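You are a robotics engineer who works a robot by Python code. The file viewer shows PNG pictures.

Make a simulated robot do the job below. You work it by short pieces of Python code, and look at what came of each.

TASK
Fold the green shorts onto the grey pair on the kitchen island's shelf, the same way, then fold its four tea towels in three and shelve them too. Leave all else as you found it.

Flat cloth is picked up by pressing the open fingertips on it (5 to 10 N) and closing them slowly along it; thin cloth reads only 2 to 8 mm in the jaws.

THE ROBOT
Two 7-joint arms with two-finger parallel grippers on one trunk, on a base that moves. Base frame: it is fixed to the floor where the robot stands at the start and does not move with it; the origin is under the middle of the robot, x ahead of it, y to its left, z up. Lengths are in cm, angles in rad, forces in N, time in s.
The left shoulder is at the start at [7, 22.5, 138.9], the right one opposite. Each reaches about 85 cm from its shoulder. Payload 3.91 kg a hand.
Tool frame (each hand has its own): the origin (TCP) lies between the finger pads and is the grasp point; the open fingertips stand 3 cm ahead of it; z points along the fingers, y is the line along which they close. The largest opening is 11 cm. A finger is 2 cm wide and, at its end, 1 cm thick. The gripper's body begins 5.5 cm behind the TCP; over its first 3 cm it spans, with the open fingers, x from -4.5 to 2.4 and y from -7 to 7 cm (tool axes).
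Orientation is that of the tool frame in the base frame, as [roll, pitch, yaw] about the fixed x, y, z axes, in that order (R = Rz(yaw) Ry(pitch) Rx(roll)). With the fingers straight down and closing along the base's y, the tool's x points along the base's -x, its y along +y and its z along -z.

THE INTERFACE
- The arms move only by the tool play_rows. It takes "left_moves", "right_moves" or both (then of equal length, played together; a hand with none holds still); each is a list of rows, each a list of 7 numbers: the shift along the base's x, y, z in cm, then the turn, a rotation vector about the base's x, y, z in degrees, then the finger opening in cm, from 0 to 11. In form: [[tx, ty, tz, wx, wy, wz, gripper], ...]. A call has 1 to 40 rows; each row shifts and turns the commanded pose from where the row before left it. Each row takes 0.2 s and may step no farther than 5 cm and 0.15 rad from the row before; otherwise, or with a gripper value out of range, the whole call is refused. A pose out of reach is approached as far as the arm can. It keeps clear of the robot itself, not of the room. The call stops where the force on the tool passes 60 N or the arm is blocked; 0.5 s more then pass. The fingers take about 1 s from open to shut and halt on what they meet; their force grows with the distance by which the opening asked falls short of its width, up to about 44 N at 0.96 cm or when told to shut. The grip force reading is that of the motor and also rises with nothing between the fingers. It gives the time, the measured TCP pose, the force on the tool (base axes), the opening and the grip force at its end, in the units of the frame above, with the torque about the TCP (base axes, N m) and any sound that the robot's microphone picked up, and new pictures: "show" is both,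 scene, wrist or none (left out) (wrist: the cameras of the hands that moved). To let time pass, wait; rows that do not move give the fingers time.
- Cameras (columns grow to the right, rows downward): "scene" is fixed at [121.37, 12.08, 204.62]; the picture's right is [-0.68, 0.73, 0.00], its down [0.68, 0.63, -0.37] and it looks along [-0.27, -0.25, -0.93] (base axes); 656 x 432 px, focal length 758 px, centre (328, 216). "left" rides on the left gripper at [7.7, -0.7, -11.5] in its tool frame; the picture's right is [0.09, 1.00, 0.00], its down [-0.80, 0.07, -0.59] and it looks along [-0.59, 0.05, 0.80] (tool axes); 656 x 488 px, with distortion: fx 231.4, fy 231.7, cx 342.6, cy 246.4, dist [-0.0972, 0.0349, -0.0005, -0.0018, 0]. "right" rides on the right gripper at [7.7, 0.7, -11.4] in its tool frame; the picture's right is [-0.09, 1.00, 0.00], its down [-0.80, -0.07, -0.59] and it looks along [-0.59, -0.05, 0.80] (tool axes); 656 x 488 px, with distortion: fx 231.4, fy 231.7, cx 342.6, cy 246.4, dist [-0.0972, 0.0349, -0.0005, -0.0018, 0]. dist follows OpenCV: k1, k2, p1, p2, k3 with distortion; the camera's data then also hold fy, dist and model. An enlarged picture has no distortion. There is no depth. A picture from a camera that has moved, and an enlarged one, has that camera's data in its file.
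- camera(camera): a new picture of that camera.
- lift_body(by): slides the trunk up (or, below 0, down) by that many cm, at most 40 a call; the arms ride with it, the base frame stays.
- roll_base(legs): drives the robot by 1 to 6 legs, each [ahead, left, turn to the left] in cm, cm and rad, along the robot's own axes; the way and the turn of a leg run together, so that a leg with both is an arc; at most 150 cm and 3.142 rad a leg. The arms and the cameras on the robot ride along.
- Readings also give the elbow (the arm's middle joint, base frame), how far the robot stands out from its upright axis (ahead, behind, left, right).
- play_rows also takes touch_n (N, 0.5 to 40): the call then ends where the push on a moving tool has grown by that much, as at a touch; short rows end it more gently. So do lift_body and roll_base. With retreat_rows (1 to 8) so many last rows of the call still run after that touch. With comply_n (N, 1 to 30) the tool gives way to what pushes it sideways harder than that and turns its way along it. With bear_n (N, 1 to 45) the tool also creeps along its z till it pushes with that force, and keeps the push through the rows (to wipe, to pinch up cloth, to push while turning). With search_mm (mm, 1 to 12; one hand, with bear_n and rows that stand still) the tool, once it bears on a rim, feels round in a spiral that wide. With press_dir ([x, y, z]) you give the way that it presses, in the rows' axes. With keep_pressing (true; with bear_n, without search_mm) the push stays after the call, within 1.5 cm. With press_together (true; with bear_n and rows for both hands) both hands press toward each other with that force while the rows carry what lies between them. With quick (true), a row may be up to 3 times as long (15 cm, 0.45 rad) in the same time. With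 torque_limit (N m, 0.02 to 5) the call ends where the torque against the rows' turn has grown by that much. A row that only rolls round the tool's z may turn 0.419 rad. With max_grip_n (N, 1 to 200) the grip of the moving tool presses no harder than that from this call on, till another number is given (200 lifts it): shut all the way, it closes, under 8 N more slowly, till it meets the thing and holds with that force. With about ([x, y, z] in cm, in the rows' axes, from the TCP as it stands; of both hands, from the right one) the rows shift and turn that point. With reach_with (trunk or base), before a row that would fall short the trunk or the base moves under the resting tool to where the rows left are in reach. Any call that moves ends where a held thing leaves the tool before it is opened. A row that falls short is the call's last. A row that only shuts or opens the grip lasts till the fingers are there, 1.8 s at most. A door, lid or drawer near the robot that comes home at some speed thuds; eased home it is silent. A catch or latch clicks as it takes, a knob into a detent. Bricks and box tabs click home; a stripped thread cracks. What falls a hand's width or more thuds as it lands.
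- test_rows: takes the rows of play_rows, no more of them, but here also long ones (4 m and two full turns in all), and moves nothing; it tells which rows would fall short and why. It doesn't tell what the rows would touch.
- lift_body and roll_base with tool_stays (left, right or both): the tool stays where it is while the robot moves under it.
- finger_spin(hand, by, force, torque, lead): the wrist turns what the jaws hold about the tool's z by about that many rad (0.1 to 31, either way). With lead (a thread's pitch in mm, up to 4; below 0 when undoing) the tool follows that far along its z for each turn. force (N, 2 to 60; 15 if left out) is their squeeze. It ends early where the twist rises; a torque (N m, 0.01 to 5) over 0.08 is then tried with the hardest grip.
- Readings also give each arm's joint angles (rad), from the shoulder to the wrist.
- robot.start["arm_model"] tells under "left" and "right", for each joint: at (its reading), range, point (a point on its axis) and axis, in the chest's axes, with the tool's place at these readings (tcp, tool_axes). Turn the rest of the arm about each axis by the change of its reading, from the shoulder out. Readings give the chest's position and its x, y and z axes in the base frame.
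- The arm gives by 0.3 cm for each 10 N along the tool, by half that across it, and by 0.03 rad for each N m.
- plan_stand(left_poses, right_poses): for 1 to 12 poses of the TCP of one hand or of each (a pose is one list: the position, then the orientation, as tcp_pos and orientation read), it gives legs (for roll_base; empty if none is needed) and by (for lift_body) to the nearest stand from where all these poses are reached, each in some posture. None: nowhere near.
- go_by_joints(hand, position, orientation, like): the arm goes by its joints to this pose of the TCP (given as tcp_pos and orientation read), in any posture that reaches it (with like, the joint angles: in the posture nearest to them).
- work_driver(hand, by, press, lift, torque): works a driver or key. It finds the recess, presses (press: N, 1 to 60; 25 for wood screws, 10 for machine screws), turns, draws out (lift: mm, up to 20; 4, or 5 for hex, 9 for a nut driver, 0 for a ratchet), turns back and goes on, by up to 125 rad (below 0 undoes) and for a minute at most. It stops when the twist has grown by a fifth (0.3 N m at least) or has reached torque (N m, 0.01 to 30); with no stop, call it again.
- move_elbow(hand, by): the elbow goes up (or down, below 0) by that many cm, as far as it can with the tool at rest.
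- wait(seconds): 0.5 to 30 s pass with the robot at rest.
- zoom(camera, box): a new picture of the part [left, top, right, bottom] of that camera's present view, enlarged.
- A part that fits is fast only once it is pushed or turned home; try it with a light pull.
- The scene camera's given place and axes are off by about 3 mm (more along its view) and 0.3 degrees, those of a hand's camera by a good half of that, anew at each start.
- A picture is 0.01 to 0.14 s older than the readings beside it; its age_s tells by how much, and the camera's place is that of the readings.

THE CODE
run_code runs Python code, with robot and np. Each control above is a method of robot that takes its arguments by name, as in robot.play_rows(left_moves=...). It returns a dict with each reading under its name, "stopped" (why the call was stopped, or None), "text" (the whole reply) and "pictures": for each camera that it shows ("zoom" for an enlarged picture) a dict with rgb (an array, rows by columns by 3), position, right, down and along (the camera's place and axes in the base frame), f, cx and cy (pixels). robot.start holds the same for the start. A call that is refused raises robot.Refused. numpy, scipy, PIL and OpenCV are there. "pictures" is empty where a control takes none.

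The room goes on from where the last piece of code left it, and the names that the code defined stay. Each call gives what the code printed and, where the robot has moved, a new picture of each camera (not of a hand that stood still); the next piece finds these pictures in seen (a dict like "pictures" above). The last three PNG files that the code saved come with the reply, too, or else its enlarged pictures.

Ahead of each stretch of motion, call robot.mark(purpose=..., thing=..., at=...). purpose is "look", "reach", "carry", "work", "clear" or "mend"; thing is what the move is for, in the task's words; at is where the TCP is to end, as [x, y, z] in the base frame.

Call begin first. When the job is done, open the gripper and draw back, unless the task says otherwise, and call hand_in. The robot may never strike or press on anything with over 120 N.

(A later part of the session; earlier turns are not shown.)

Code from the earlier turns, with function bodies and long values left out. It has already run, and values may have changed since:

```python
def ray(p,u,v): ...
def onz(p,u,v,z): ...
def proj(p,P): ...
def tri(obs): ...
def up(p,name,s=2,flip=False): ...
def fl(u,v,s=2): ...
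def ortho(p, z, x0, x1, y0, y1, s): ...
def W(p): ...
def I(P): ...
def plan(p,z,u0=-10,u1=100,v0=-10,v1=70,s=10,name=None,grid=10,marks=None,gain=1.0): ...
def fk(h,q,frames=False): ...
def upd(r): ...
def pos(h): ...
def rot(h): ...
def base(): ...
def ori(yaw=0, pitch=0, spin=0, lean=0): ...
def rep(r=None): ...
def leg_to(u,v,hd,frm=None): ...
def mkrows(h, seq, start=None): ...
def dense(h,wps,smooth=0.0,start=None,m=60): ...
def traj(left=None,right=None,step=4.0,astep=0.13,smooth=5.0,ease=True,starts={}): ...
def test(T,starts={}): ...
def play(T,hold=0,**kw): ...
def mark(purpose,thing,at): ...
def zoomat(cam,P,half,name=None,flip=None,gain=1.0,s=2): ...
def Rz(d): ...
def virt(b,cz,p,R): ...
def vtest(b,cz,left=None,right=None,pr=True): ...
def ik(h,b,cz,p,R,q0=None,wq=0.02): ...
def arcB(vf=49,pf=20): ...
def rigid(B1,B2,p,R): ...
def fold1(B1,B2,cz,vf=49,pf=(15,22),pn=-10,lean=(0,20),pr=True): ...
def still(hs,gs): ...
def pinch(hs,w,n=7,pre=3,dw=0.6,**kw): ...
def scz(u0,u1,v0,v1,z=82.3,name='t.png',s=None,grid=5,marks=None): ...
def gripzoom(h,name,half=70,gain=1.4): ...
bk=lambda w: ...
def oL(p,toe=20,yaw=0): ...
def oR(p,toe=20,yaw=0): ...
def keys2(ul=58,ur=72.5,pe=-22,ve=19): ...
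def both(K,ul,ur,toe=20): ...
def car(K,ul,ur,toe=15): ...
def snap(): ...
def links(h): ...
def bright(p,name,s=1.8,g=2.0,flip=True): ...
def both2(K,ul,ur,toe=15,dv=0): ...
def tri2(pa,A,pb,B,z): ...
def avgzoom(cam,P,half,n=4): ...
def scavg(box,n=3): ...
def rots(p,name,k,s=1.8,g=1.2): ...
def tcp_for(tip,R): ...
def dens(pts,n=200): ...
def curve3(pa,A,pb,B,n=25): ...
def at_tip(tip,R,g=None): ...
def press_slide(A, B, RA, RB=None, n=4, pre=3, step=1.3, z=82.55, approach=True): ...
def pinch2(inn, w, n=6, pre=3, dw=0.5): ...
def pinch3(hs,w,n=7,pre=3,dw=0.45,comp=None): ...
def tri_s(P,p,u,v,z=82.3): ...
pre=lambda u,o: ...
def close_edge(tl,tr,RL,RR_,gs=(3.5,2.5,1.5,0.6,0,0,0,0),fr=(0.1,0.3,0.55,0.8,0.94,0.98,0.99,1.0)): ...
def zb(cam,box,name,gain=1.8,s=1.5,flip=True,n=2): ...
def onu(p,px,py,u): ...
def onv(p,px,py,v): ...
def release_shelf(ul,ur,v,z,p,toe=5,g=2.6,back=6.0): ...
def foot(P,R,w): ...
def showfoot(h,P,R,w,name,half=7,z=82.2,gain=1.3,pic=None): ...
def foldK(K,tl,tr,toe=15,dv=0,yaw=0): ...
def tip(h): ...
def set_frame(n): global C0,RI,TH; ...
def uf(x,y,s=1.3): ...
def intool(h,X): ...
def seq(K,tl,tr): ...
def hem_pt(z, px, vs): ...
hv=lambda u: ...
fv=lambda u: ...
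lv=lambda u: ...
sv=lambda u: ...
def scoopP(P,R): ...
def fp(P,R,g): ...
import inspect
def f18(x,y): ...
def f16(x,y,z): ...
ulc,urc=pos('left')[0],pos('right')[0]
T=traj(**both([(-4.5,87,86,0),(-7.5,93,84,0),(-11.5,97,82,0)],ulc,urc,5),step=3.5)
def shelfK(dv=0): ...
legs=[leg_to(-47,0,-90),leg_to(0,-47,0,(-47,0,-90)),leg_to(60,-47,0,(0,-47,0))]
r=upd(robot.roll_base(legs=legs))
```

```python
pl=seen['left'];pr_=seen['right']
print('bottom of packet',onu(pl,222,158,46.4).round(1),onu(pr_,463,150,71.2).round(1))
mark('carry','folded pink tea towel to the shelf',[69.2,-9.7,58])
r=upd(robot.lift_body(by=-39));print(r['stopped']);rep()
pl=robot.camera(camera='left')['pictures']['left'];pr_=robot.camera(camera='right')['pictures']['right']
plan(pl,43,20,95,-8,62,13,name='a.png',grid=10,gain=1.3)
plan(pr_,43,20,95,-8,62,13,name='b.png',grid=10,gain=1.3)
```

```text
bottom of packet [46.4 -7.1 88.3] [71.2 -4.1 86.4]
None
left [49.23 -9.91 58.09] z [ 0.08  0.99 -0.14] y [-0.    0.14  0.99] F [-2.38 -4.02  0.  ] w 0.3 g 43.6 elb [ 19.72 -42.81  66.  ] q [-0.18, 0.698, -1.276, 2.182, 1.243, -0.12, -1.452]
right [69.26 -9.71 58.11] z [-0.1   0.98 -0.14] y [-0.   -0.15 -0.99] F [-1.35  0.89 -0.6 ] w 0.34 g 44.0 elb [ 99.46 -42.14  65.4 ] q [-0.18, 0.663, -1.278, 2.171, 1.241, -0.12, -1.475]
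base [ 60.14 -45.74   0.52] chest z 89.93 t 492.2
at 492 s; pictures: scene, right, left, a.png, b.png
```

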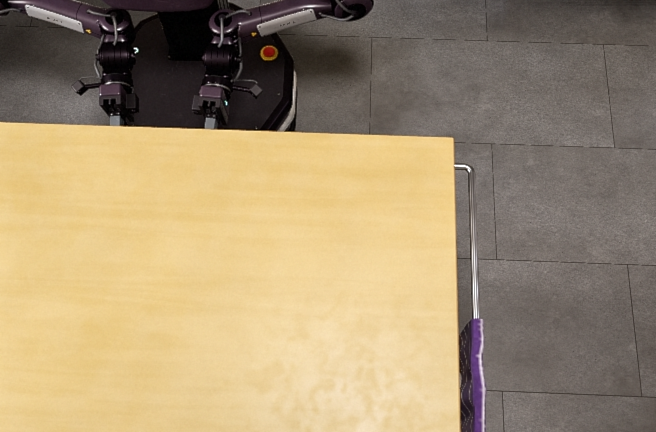

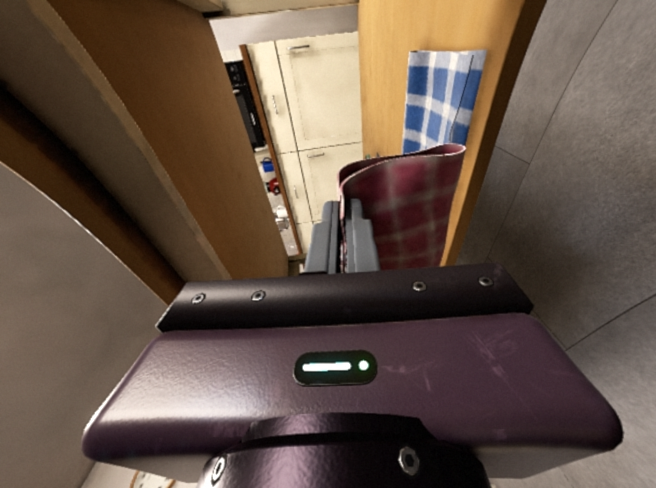

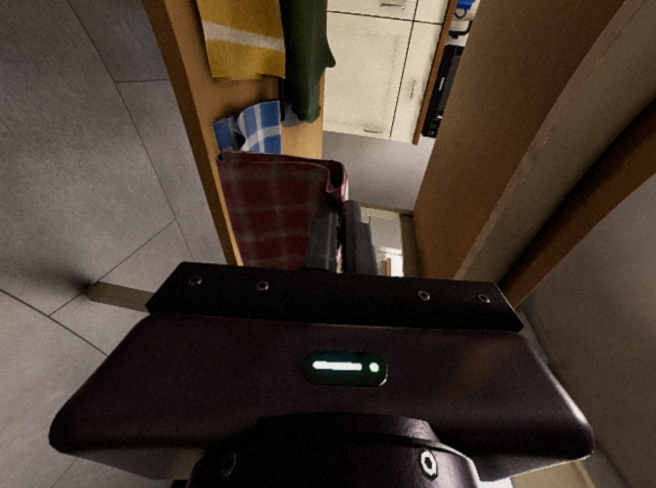

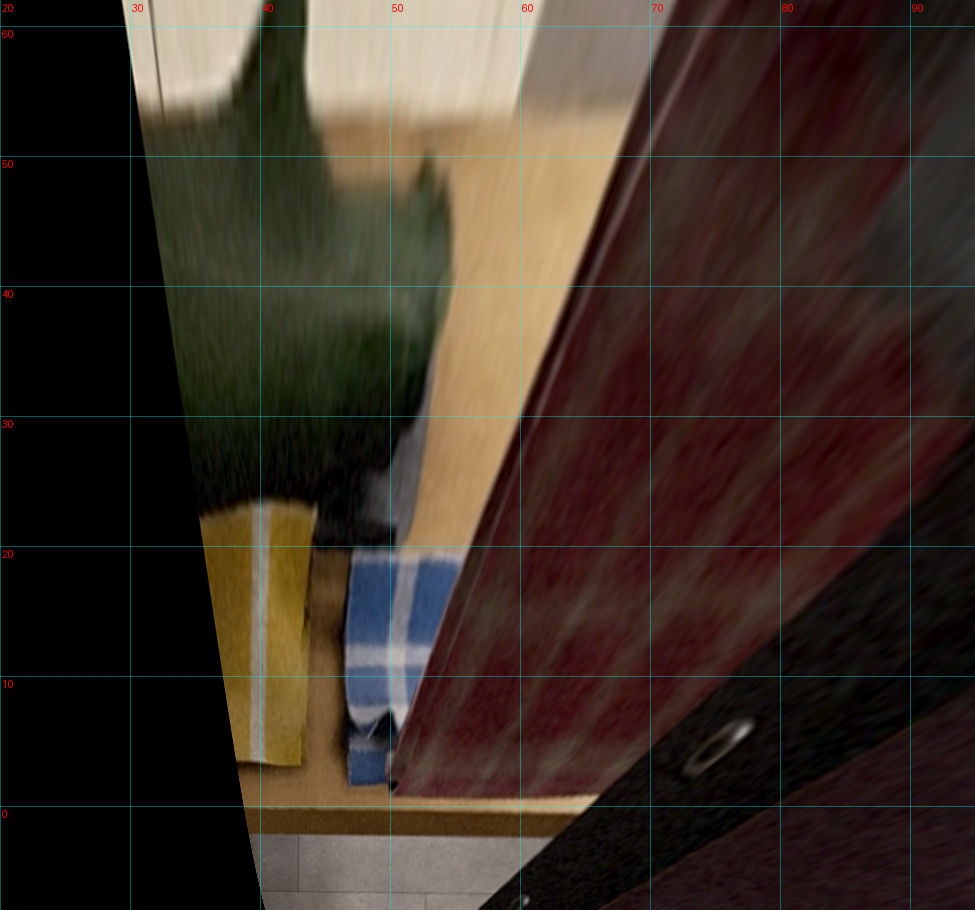

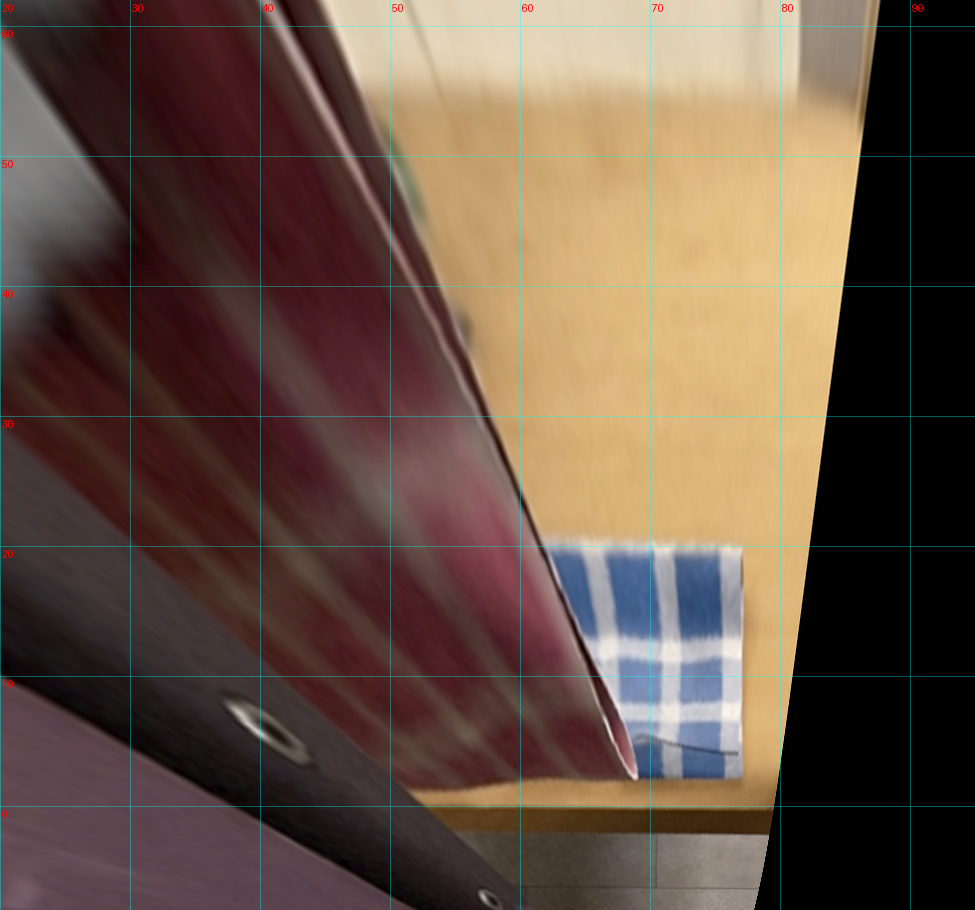

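```python
sp=tip('right')[0]-tip('left')[0];print(sp)
def TK(K,g=0): return dict(left=[at_tip([u-sp,v,z],oL(p,a),g) for u,v,z,p,a,b in K],right=[at_tip([u,v,z],oR(p,b),g) for u,v,z,p,a,b in K])
K1=[(72,8,58,82,8,1),(73.3,23,58,80,10,-3),(77.8,31,57,76,11,-3),(78.8,34.3,54.6,73,11,-3)]
K2=[(78.8,34,53,70,11,-3),(78.8,32.2,50,63,11,-3),(78.8,28.5,47,56,11,-3),(78.8,25,44.4,50,11,-3)]
Tall=traj(**TK(K1+K2),step=4,smooth=4);r=test(Tall)
T=traj(**TK(K1),step=4,smooth=4)
for p,R,g in T['right']:
    c=p+R@np.array([7.7,0.7,-11.4]);print(p.round(1),'cam',c.round(1),'j6',(p-18.8*R[:,2]).round(1),'j5',(p-26.3*R[:,2]).round(1))
```

```text
19.50509510647351
TEST every row is in reach
[69.6 -7.8 58.1] cam [ 78.3 -18.5  59. ] j6 [ 71.3 -26.3  60.9] j5 [ 71.9 -33.7  61.9]
[70.3 -4.  58.2] cam [ 78.8 -14.8  59.1] j6 [ 71.6 -22.5  60.9] j5 [ 72.1 -29.9  62. ]
[71.1 -0.2 58.3] cam [ 79.3 -11.2  59.2] j6 [ 71.9 -18.7  61. ] j5 [ 72.3 -26.2  62. ]
[71.7  3.7 58.4] cam [79.7 -7.5 59.3] j6 [ 72.2 -14.9  61. ] j5 [ 72.4 -22.4  62.1]
[72.2  7.6 58.4] cam [80.  -3.8 59.4] j6 [ 72.3 -11.   61.2] j5 [ 72.4 -18.5  62.2]
[72.5 11.5 58.5] cam [80.1  0.  59.5] j6 [72.3 -7.1 61.4] j5 [ 72.2 -14.5  62.5]
[72.8 15.4 58.5] cam [80.2  3.8 59.7] j6 [72.2 -3.1 61.6] j5 [ 72.  -10.5  62.8]
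[73.4 19.3 58.5] cam [80.5  7.6 59.8] j6 [72.5  0.8 61.7] j5 [72.1 -6.5 63. ]
[74.8 23.  58.2] cam [81.9 11.3 59.9] j6 [73.8  4.6 62. ] j5 [73.4 -2.7 63.4]
[76.7 26.4 57.8] cam [83.8 14.8 59.8] j6 [75.7  8.2 62.1] j5 [75.3  0.9 63.8]
[78.2 29.8 56.5] cam [85.3 18.3 59. ] j6 [77.2 11.8 61.6] j5 [76.8  4.5 63.6]
[78.6 31.4 55.5] cam [85.7 20.  58.3] j6 [77.7 13.5 61. ] j5 [77.3  6.3 63.2]
at 492 s; pictures: scene
```

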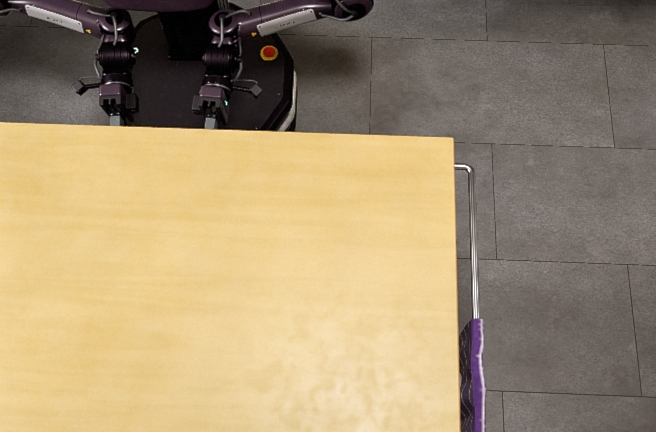

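```python
def TK(K,g=0,dv=1.2): return dict(left=[at_tip([u-sp,v+dv,z],oL(p,a),g) for u,v,z,p,a,b in K],right=[at_tip([u,v,z],oR(p,b),g) for u,v,z,p,a,b in K])
K1=[(72,8,58,82,9,-1),(74.3,23,58,80,13,-7),(75.8,27,57.5,78,13,-8)]
T=traj(**TK(K1),step=4,smooth=4);r=test(T)
if 'every' in r['text']:
    mark('carry','folded pink tea towel to the shelf',T['right'][-1][0])
    play(T);rep();print(links('right').round(1));print(links('left').round(1))
```

```text
TEST every row is in reach
left [55.61 25.34 58.04] z [ 0.22  0.95 -0.2 ] y [0.   0.21 0.98] F [-1.39 -3.94 -1.1 ] w 0.3 g 43.9 elb [ 30.55 -21.82  66.1 ] q [0.585, 0.281, -0.942, 1.271, 0.34, -0.363, -0.888]
right [75.39 24.03 58.04] z [ 0.14  0.97 -0.2 ] y [ 0.   -0.2  -0.98] F [-1.73  0.29 -2.2 ] w 0.34 g 44.0 elb [ 90.61 -24.33  64.6 ] q [0.457, 0.328, -0.836, 1.367, 0.672, -0.517, -1.103]
base [ 60.14 -45.74   0.52] chest z 89.85 t 494.9
[[ 82.4 -38.5  89.9]
 [ 90.5 -24.5  64.5]
 [ 73.5  -2.   60.2]
 [ 72.7   5.2  62.1]
 [ 75.4  23.7  58.3]]
[[ 37.4 -38.9  89.8]
 [ 30.5 -21.8  66.1]
 [ 48.1   0.2  61.5]
 [ 51.3   6.9  62.2]
 [ 55.5  25.   58.4]]
at 495 s; pictures: scene, right, left
```

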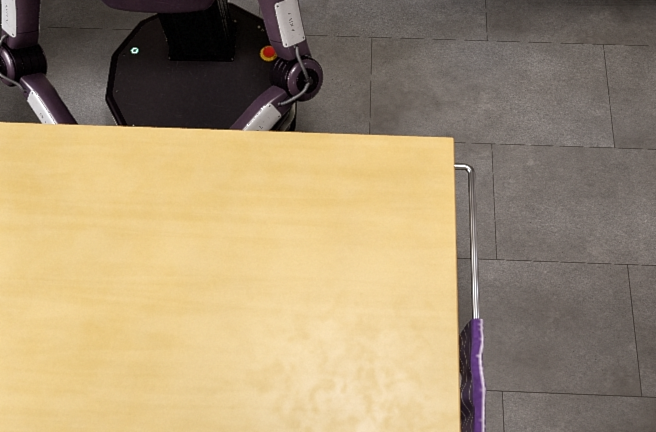

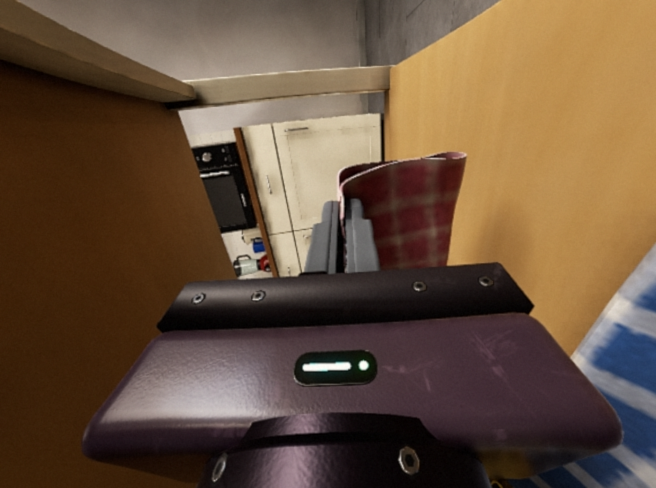

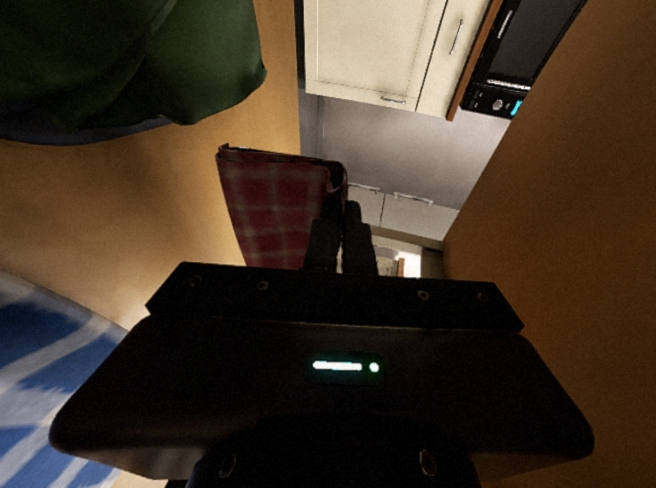

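```python
pl=robot.camera(camera='left')['pictures']['left'];pr_=robot.camera(camera='right')['pictures']['right']
plan(pl,42.5,35,75,5,55,18,name='a.png',grid=5,gain=1.8)
for z in (46.5,47.2,48): print(z,I(onz(pl,218,148,z)).round(1),I(onz(pl,221,157,z)).round(1),I(onz(pr_,465,155,z)).round(1))
zl=zb('left',[160,90,400,270],'b.png',gain=1.8,s=1.3,flip=True,n=2)
```

```text
46.5 [54.5 30.7 46.5] [55.3 30.7 46.5] [78.5 28.9 46.5]
47.2 [54.  29.9 47.2] [54.7 29.9 47.2] [78.7 28.  47.2]
48 [53.4 29.  48. ] [54.1 29.  48. ] [78.9 27.  48. ]
at 496 s; pictures: a.png, b.png
```

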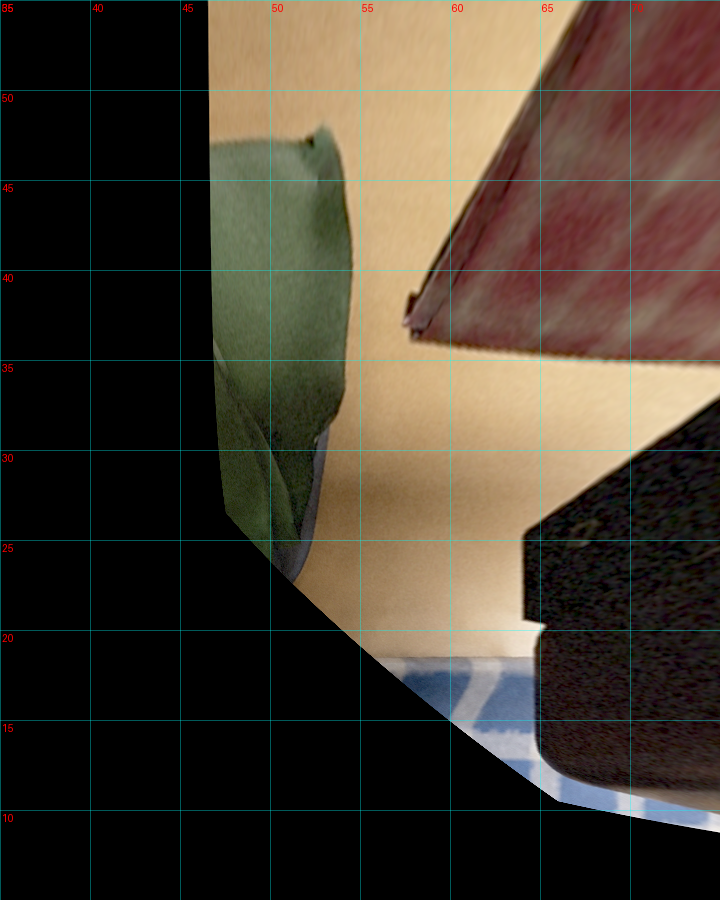

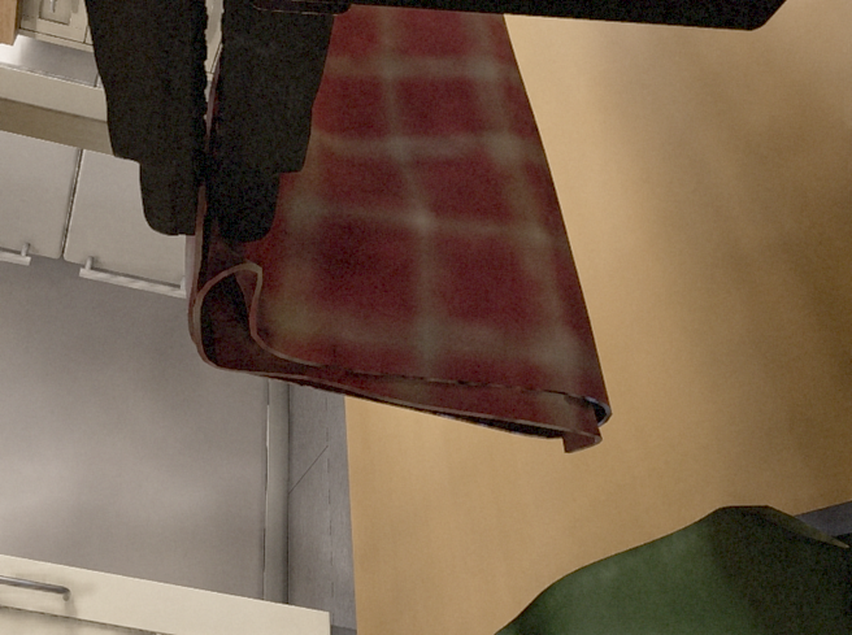

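```python
K2=[(77.7,32,56.2,75,13,-8),(78.2,34,53.3,70,13,-8),(78.2,32.2,50,63,12,-7),(78.2,28.4,47,56,11,-6),(78.2,24.8,44.4,50,10,-5)]
T=traj(**TK(K2,dv=0.6),step=2.5,smooth=2.5);r=test(T)
if 'every' in r['text']:
    mark('carry','folded pink tea towel onto the shelf',T['right'][-1][0])
    play(T);rep();print(links('right').round(1))
    zl=zb('left',[200,60,520,300],'a.png',gain=1.8,s=1.4,flip=True,n=2)
    zr=zb('right',[160,60,480,300],'b.png',gain=1.4,s=1.4,flip=True,n=2)
```

```text
TEST every row is in reach
left [58.2  23.19 46.2 ] z [ 0.18  0.76 -0.63] y [0.   0.64 0.77] F [-1.15 -2.57  0.  ] w 0.3 g 44.0 elb [ 35.22 -20.81  65.9 ] q [0.602, 0.12, -0.85, 1.031, 0.007, -0.618, -0.742]
right [78.02 22.53 46.33] z [ 0.09  0.76 -0.64] y [ 0.01 -0.64 -0.76] F [-1.29  0.18 -0.6 ] w 0.34 g 44.2 elb [ 90.5  -24.76  64.3 ] q [0.431, 0.314, -0.639, 1.243, 0.148, -0.764, -0.967]
base [ 60.14 -45.74   0.52] chest z 89.85 t 498.3
[[ 82.4 -38.5  89.9]
 [ 90.4 -24.9  64.3]
 [ 78.7   0.6  59.1]
 [ 76.2   7.7  58.7]
 [ 77.9  22.2  46.6]]
at 498 s; pictures: scene, right, left, a.png, b.png
```

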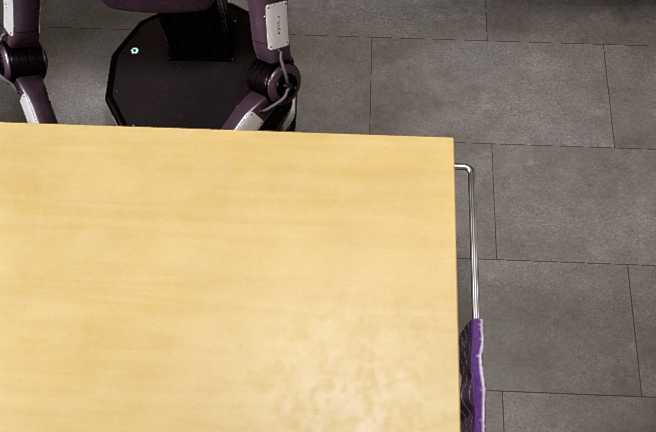

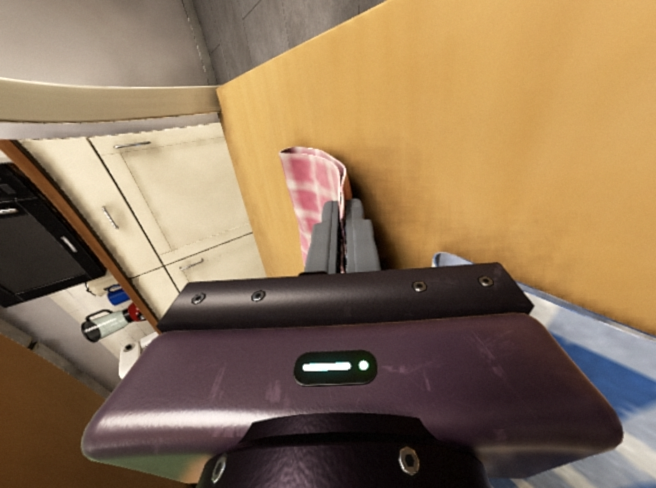

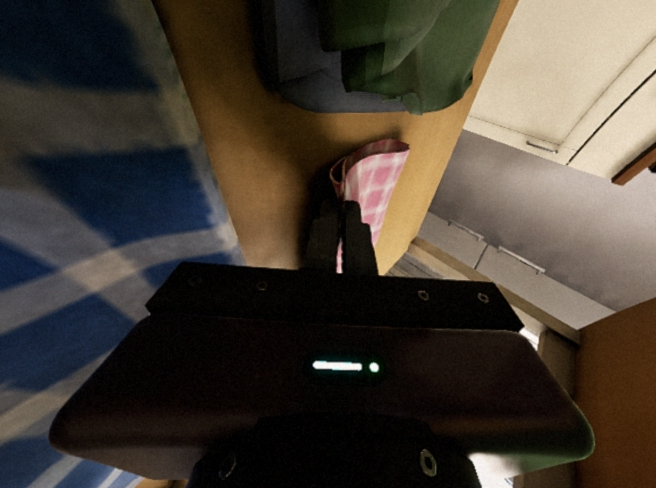

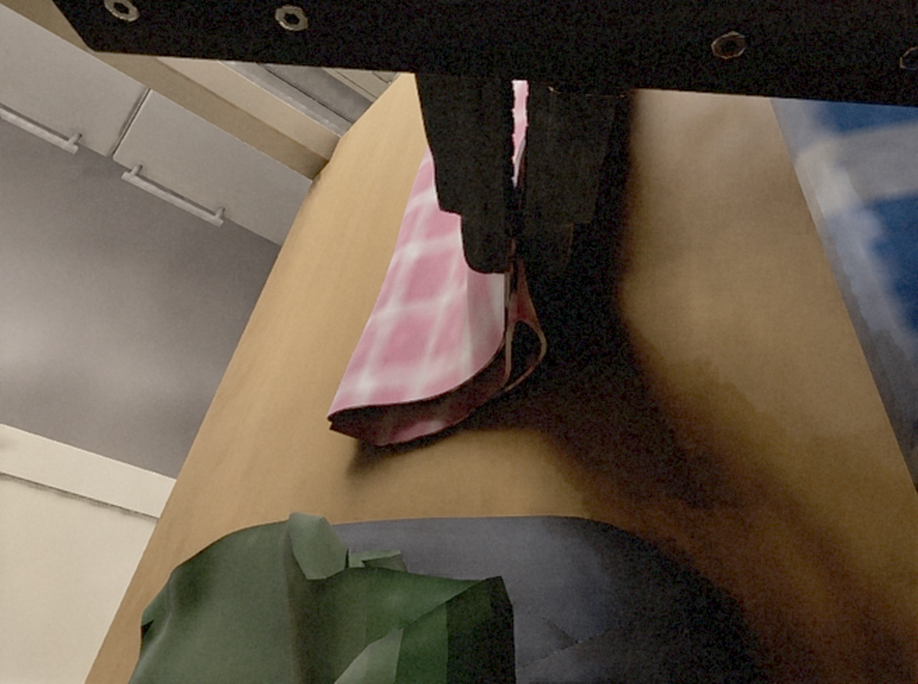

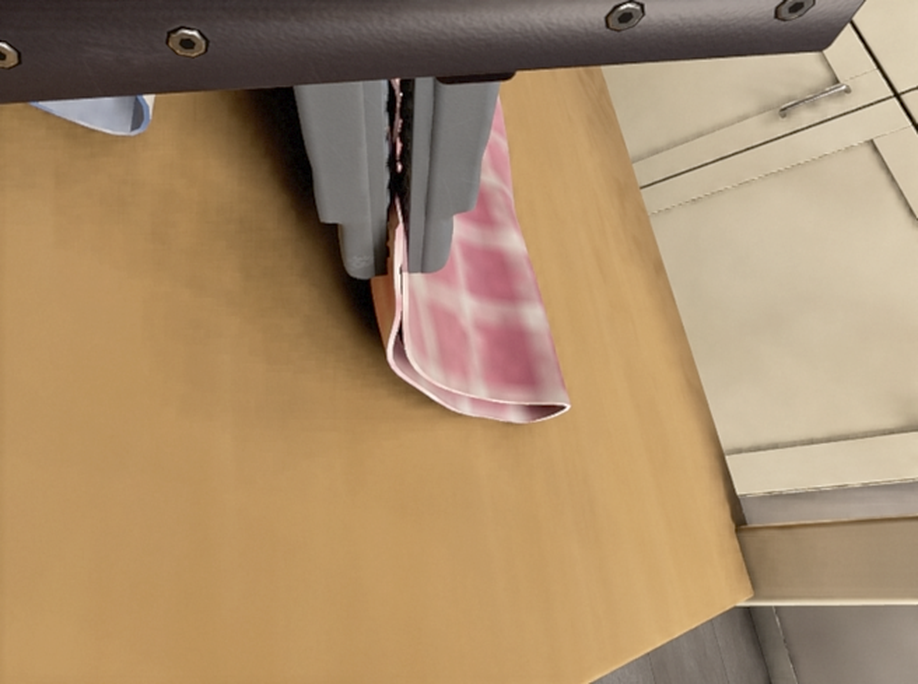

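```python
T={}
for h,o,toe in(('left',oL,10),('right',oR,-5)):
    p=pos(h);R=o(50,toe);n=np.array([0,.64,.77]);bk=np.array([-R[0,2]/R[1,2],-1,0])
    T[h]=[(p+n*.5,R,1.1),(p+n*1.1,R,2.4),(p+n*1.15+bk*.2,R,2.4),(p+n*1.15+bk*.8,R,2.4),(p+n*1.15+bk*2.2+[0,0,.05],R,2.4),(p+n*1.15+bk*4+[0,0,.2],R,2.4)]
st={h:T[h][-1] for h in T}
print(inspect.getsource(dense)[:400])
T2=traj(left=[([54.5,16,49],oL(52,8),2.6),([52,10,55],oL(56,6),3)],right=[([74.5,16,49],oR(52,-2),2.6),([71.5,10,55],oR(56,2),3)],step=3.5,smooth=3,ease=True,starts=st)
T={h:T[h]+T2[h] for h in T}
for p,R,g in T['right']: print(p.round(1),'cam',(p+R@np.array([7.7,0.7,-11.4])).round(1))
r=test(T)
```

```text
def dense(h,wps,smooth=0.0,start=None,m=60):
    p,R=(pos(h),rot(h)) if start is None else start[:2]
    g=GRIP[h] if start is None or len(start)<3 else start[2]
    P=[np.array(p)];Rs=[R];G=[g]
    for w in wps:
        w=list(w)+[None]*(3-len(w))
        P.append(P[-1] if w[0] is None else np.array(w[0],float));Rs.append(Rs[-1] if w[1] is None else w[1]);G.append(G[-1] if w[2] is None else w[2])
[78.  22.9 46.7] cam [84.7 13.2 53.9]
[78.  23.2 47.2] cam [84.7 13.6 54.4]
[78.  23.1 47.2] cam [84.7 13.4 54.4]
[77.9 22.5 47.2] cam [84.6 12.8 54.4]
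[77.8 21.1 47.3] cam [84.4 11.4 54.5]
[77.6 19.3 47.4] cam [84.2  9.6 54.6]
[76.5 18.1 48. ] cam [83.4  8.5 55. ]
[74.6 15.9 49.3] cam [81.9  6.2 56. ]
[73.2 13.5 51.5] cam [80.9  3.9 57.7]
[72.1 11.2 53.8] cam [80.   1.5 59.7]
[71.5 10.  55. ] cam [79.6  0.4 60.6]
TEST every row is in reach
at 498 s; pictures: scene
```

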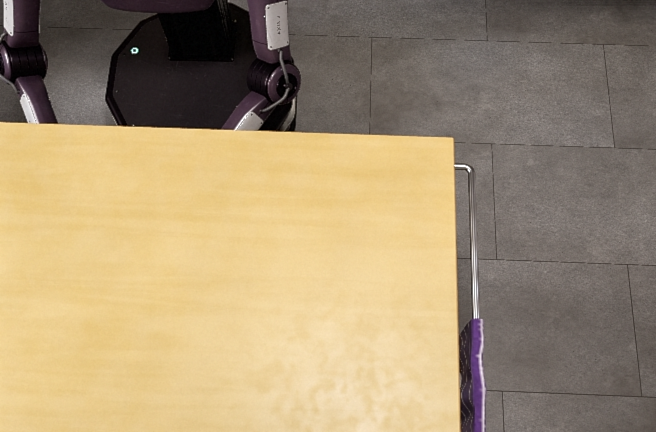

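```python
T={h:T[h][:6] for h in T}
T2=traj(left=[([54.5,18.3,50],oL(52,8),2.6),([52,10,55.5],oL(56,6),3)],right=[([73.2,18.3,50],oR(52,-3),2.6),([71,10,55.5],oR(56,1),3)],step=3.5,smooth=2,ease=True,starts=st)
T={h:T[h]+T2[h] for h in T}
print([(p+R@np.array([10.4,0.7,-13.5])).round(1).tolist() for p,R,g in T['right'][4:]])
r=test(T)
if 'every' in r['text']:
    mark('clear','folded pink tea towel',T['right'][-1][0])
    play(T);rep()
    pl=robot.camera(camera='left')['pictures']['left'];pr_=robot.camera(camera='right')['pictures']['right']
    plan(pl,43,40,92,0,50,18,name='a.png',grid=5,gain=1.5);plan(pr_,43,40,92,0,50,18,name='b.png',grid=5,gain=1.3)
```

```text
[[86.9, 9.6, 56.0], [86.7, 7.8, 56.1], [85.6, 7.5, 56.7], [83.4, 6.7, 57.9], [82.6, 4.7, 59.2], [82.2, 2.2, 60.5], [81.8, -0.2, 61.7], [81.6, -1.4, 62.4]]
TEST every row is in reach
left [51.99  9.9  55.56] z [ 0.1   0.82 -0.56] y [-0.01  0.57  0.82] F [-1.05 -2.   -1.3 ] w 3.0 g 0.0 elb [ 22.82 -29.17  65.5 ] q [0.34, 0.56, -0.953, 1.876, 0.318, -0.963, -0.812]
right [70.97  9.98 55.52] z [-0.02  0.83 -0.56] y [-0.   -0.56 -0.83] F [-1.22  0.12 -0.8 ] w 2.84 g 0.2 elb [ 96.18 -31.05  64.1 ] q [0.223, 0.525, -0.845, 1.895, 0.487, -0.97, -1.045]
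base [ 60.14 -45.74   0.52] chest z 89.85 t 501.3
at 501 s; pictures: scene, right, left, a.png, b.png
```

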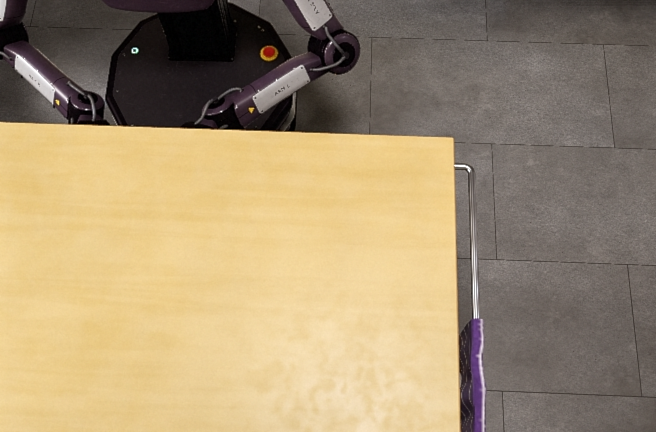

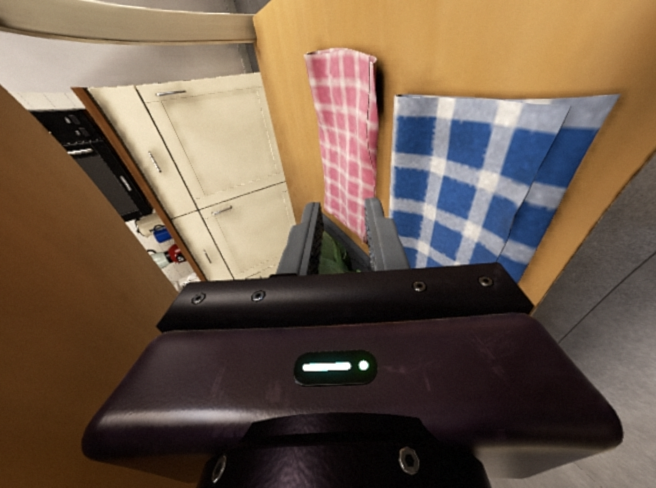

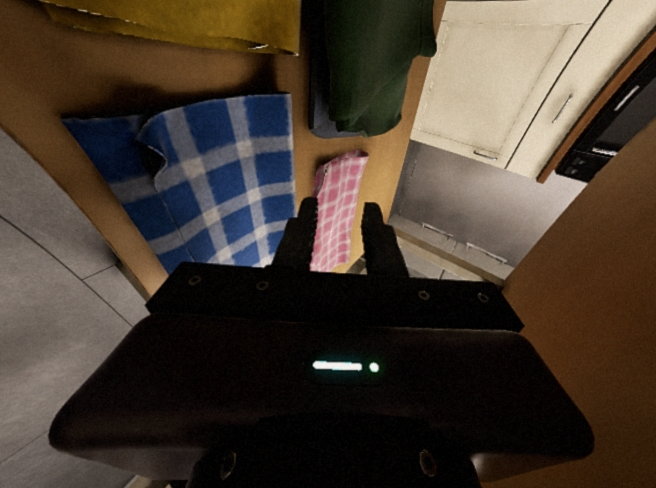

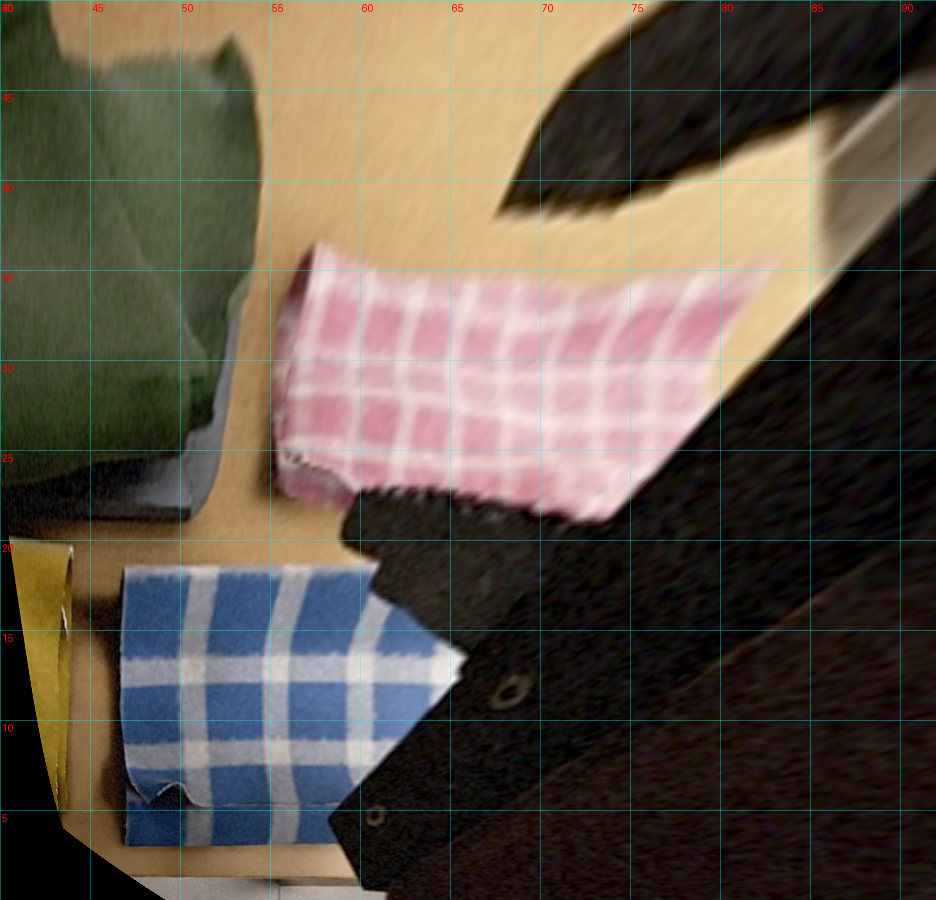

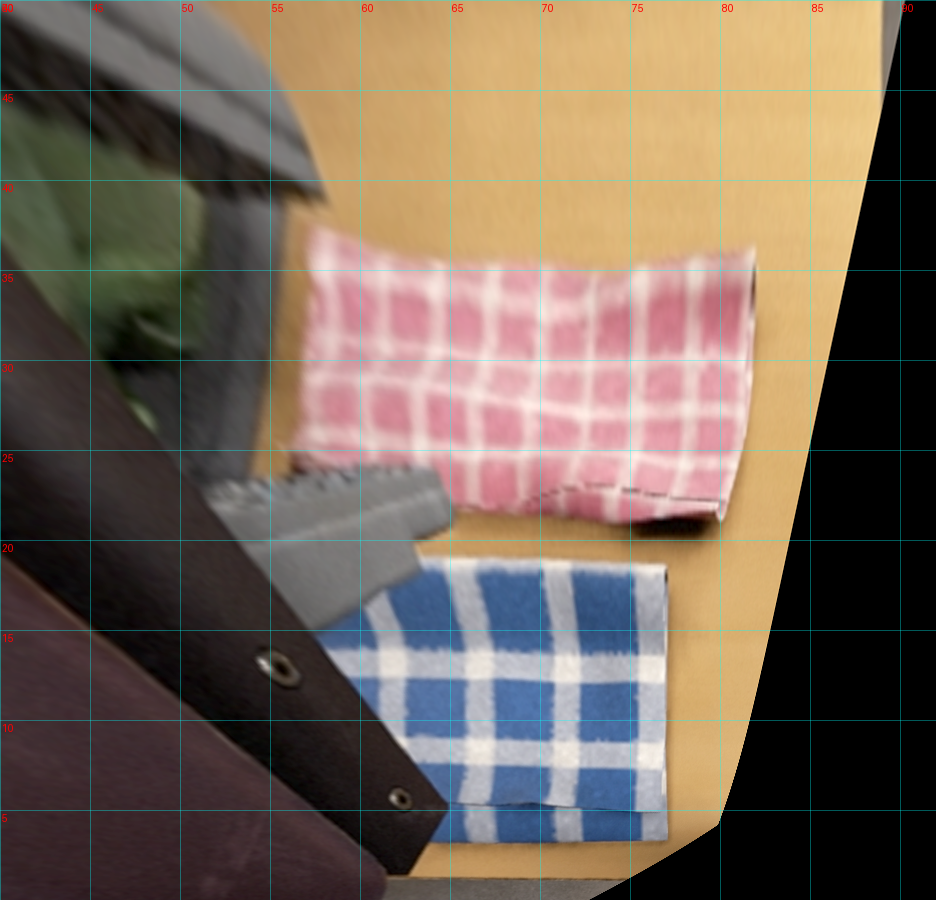

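```python
zb('left',[290,120,400,280],'a.png',gain=1.4,s=1.3,flip=True,n=2)
zb('left',[50,70,310,265],'b.png',gain=1.8,s=1.4,flip=True,n=2)
zb('right',[270,35,420,240],'c.png',gain=1.2,s=1.3,flip=True,n=2);
```

```text
at 501 s; pictures: a.png, b.png, c.png
```

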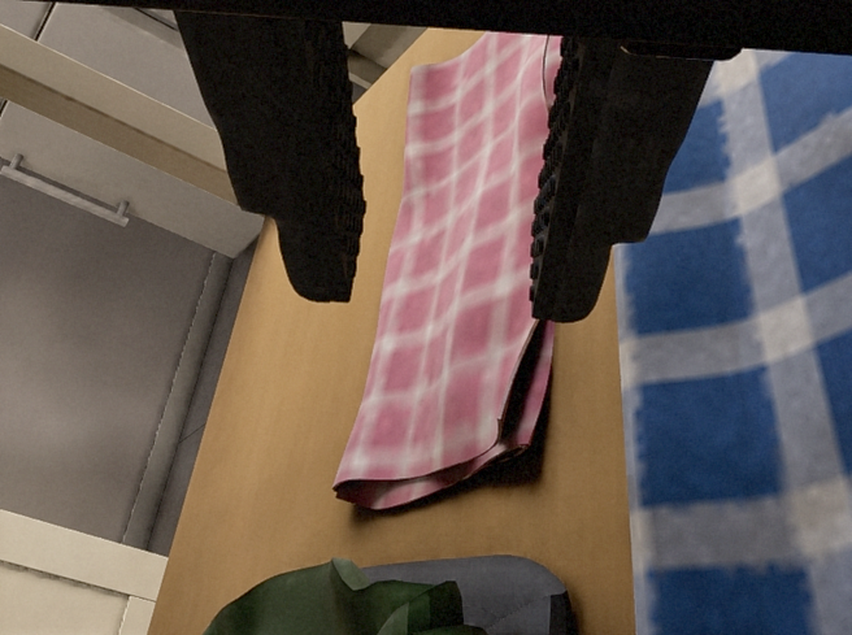

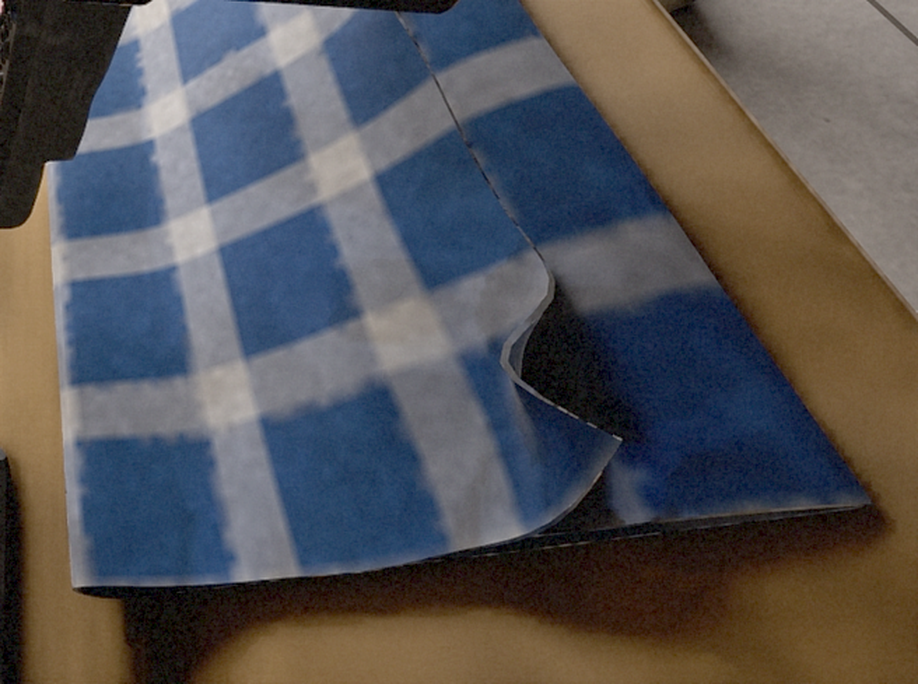

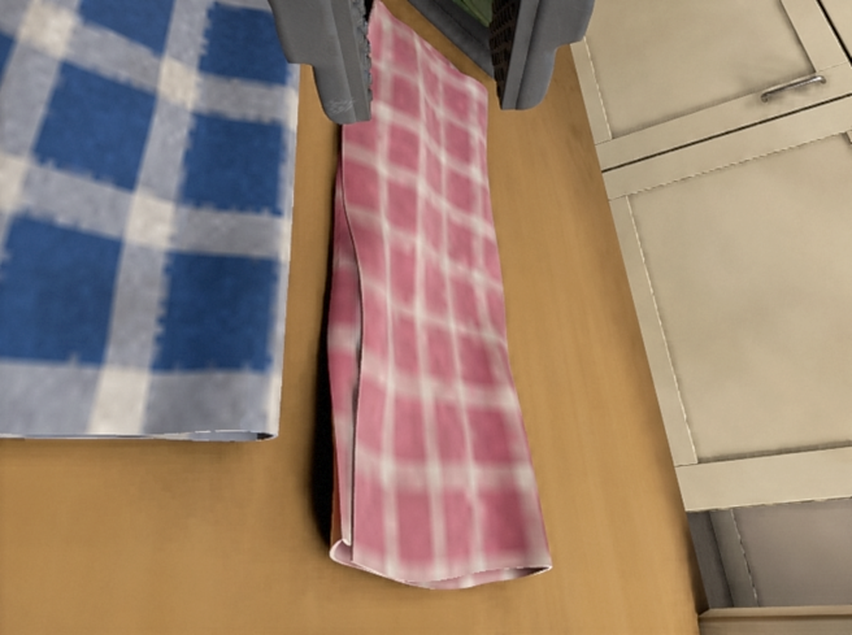

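```python
b=base()
T=traj(left=[([51,-3,55.5],oL(72,8),3.3),at_tip([b[0]-9.7-.3,b[1]+36,54],oL(95,12),3.3),at_tip([b[0]-9.7-.3,b[1]+37,53],oL(112,14),3.3)],
       right=[([70.5,-3,55.5],oR(72,6),3.3),at_tip([b[0]+9.7-.3,b[1]+36,54],oR(95,12),3.3),at_tip([b[0]+9.7-.3,b[1]+37,53],oR(112,14),3.3)],step=4,smooth=3)
r=test(T)
if 'every' in r['text']:
    mark('reach','purple tea towel',T['right'][-1][0])
    play(T);rep()
    set_frame('end');Z=scz(-5,35,-12,8,z=77.3,name='t.png');set_frame('front')
```

```text
TEST every row is in reach
left [ 49.44 -11.44  51.92] z [0.24 0.9  0.37] y [ 0.   -0.38  0.92] F [-4.28 -4.24 -2.5 ] w 3.3 g 0.0 elb [ 23.94 -43.26  63.4 ] q [-0.19, 0.531, -1.199, 1.55, 1.279, 0.632, -1.07]
right [ 70.19 -11.39  51.91] z [-0.24  0.9   0.36] y [-0.    0.37 -0.93] F [-0.14 -0.01 -0.7 ] w 3.24 g 0.1 elb [ 95.7  -43.93  63.5 ] q [-0.243, 0.515, -1.133, 1.567, 1.23, 0.658, -1.098]
base [ 60.14 -45.74   0.52] chest z 89.9 t 503.8
at 504 s; pictures: scene, right, left, t.png
```

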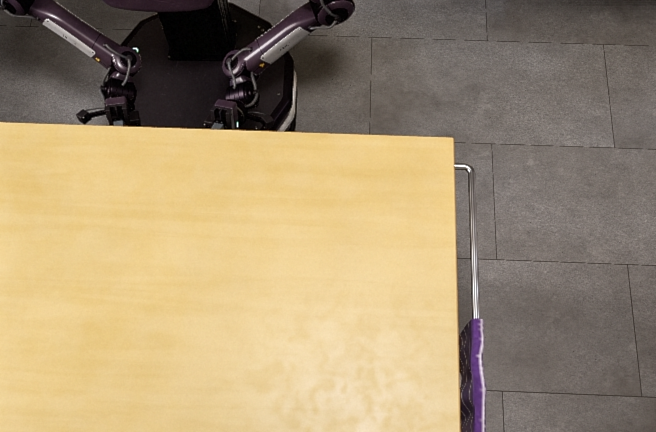

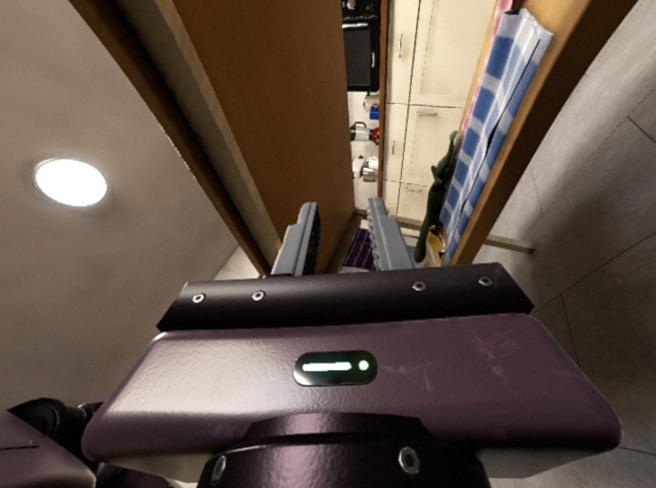

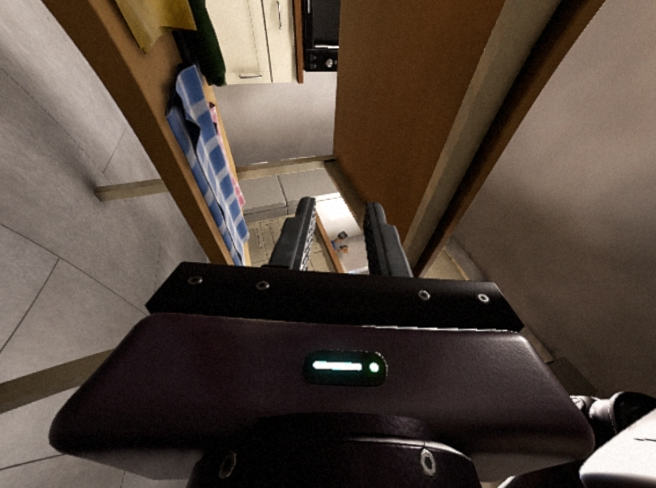

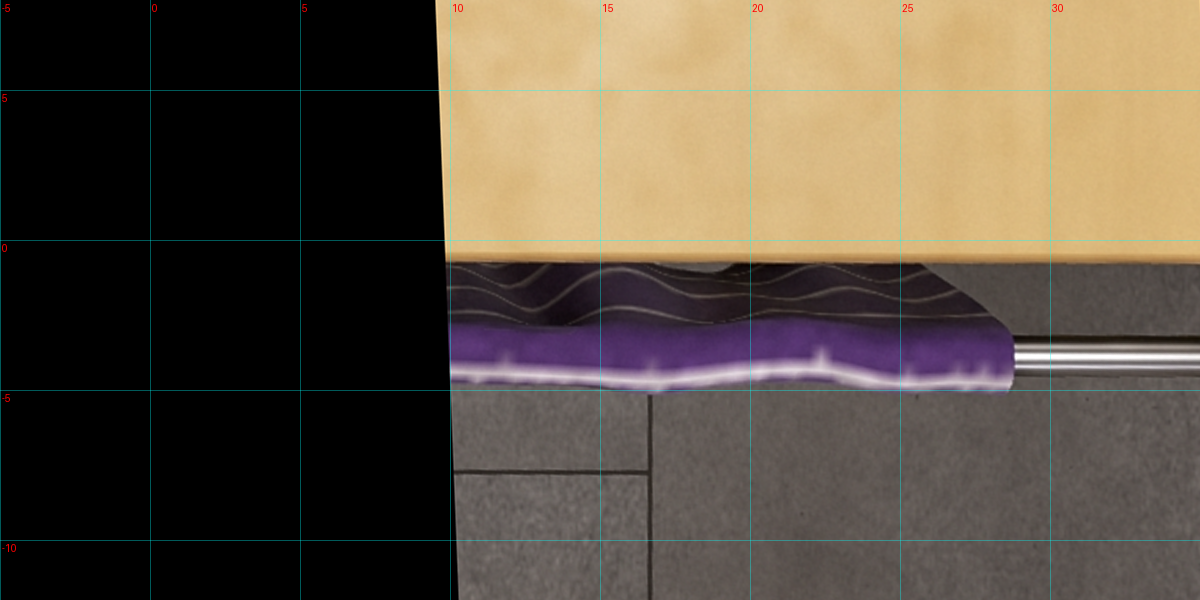

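```python
legs=[leg_to(0,-47,0),leg_to(-47,0,-90,(0,-47,0)),leg_to(-47,44.2,-90,(-47,0,-90))];print(np.round(legs,2))
set_frame('end');mark('reach','purple tea towel',[26.5,-12.7,52]);
r=upd(robot.roll_base(legs=legs));print(r['stopped']);rep()
```

```text
[[-0.99 60.15 -0.01]
 [ 0.   73.83 -1.57]
 [ 0.   44.2   0.  ]]
None
left [  6.49 -12.7   51.9 ] z [0.25 0.9  0.37] y [ 0.   -0.38  0.93] F [-3.53 -3.82 -2.3 ] w 3.3 g 0.1 elb [-19.09 -44.43  63.5 ] q [-0.188, 0.532, -1.201, 1.552, 1.278, 0.628, -1.072]
right [ 27.29 -12.83  51.95] z [-0.24  0.9   0.36] y [ 0.    0.37 -0.93] F [0.65 0.76 0.4 ] w 3.24 g 0.0 elb [ 52.85 -45.51  63.5 ] q [-0.243, 0.517, -1.133, 1.571, 1.232, 0.656, -1.1]
base [ 16.75 -47.     0.11] chest z 89.89 t 513.1
at 513 s; pictures: scene, right, left
```

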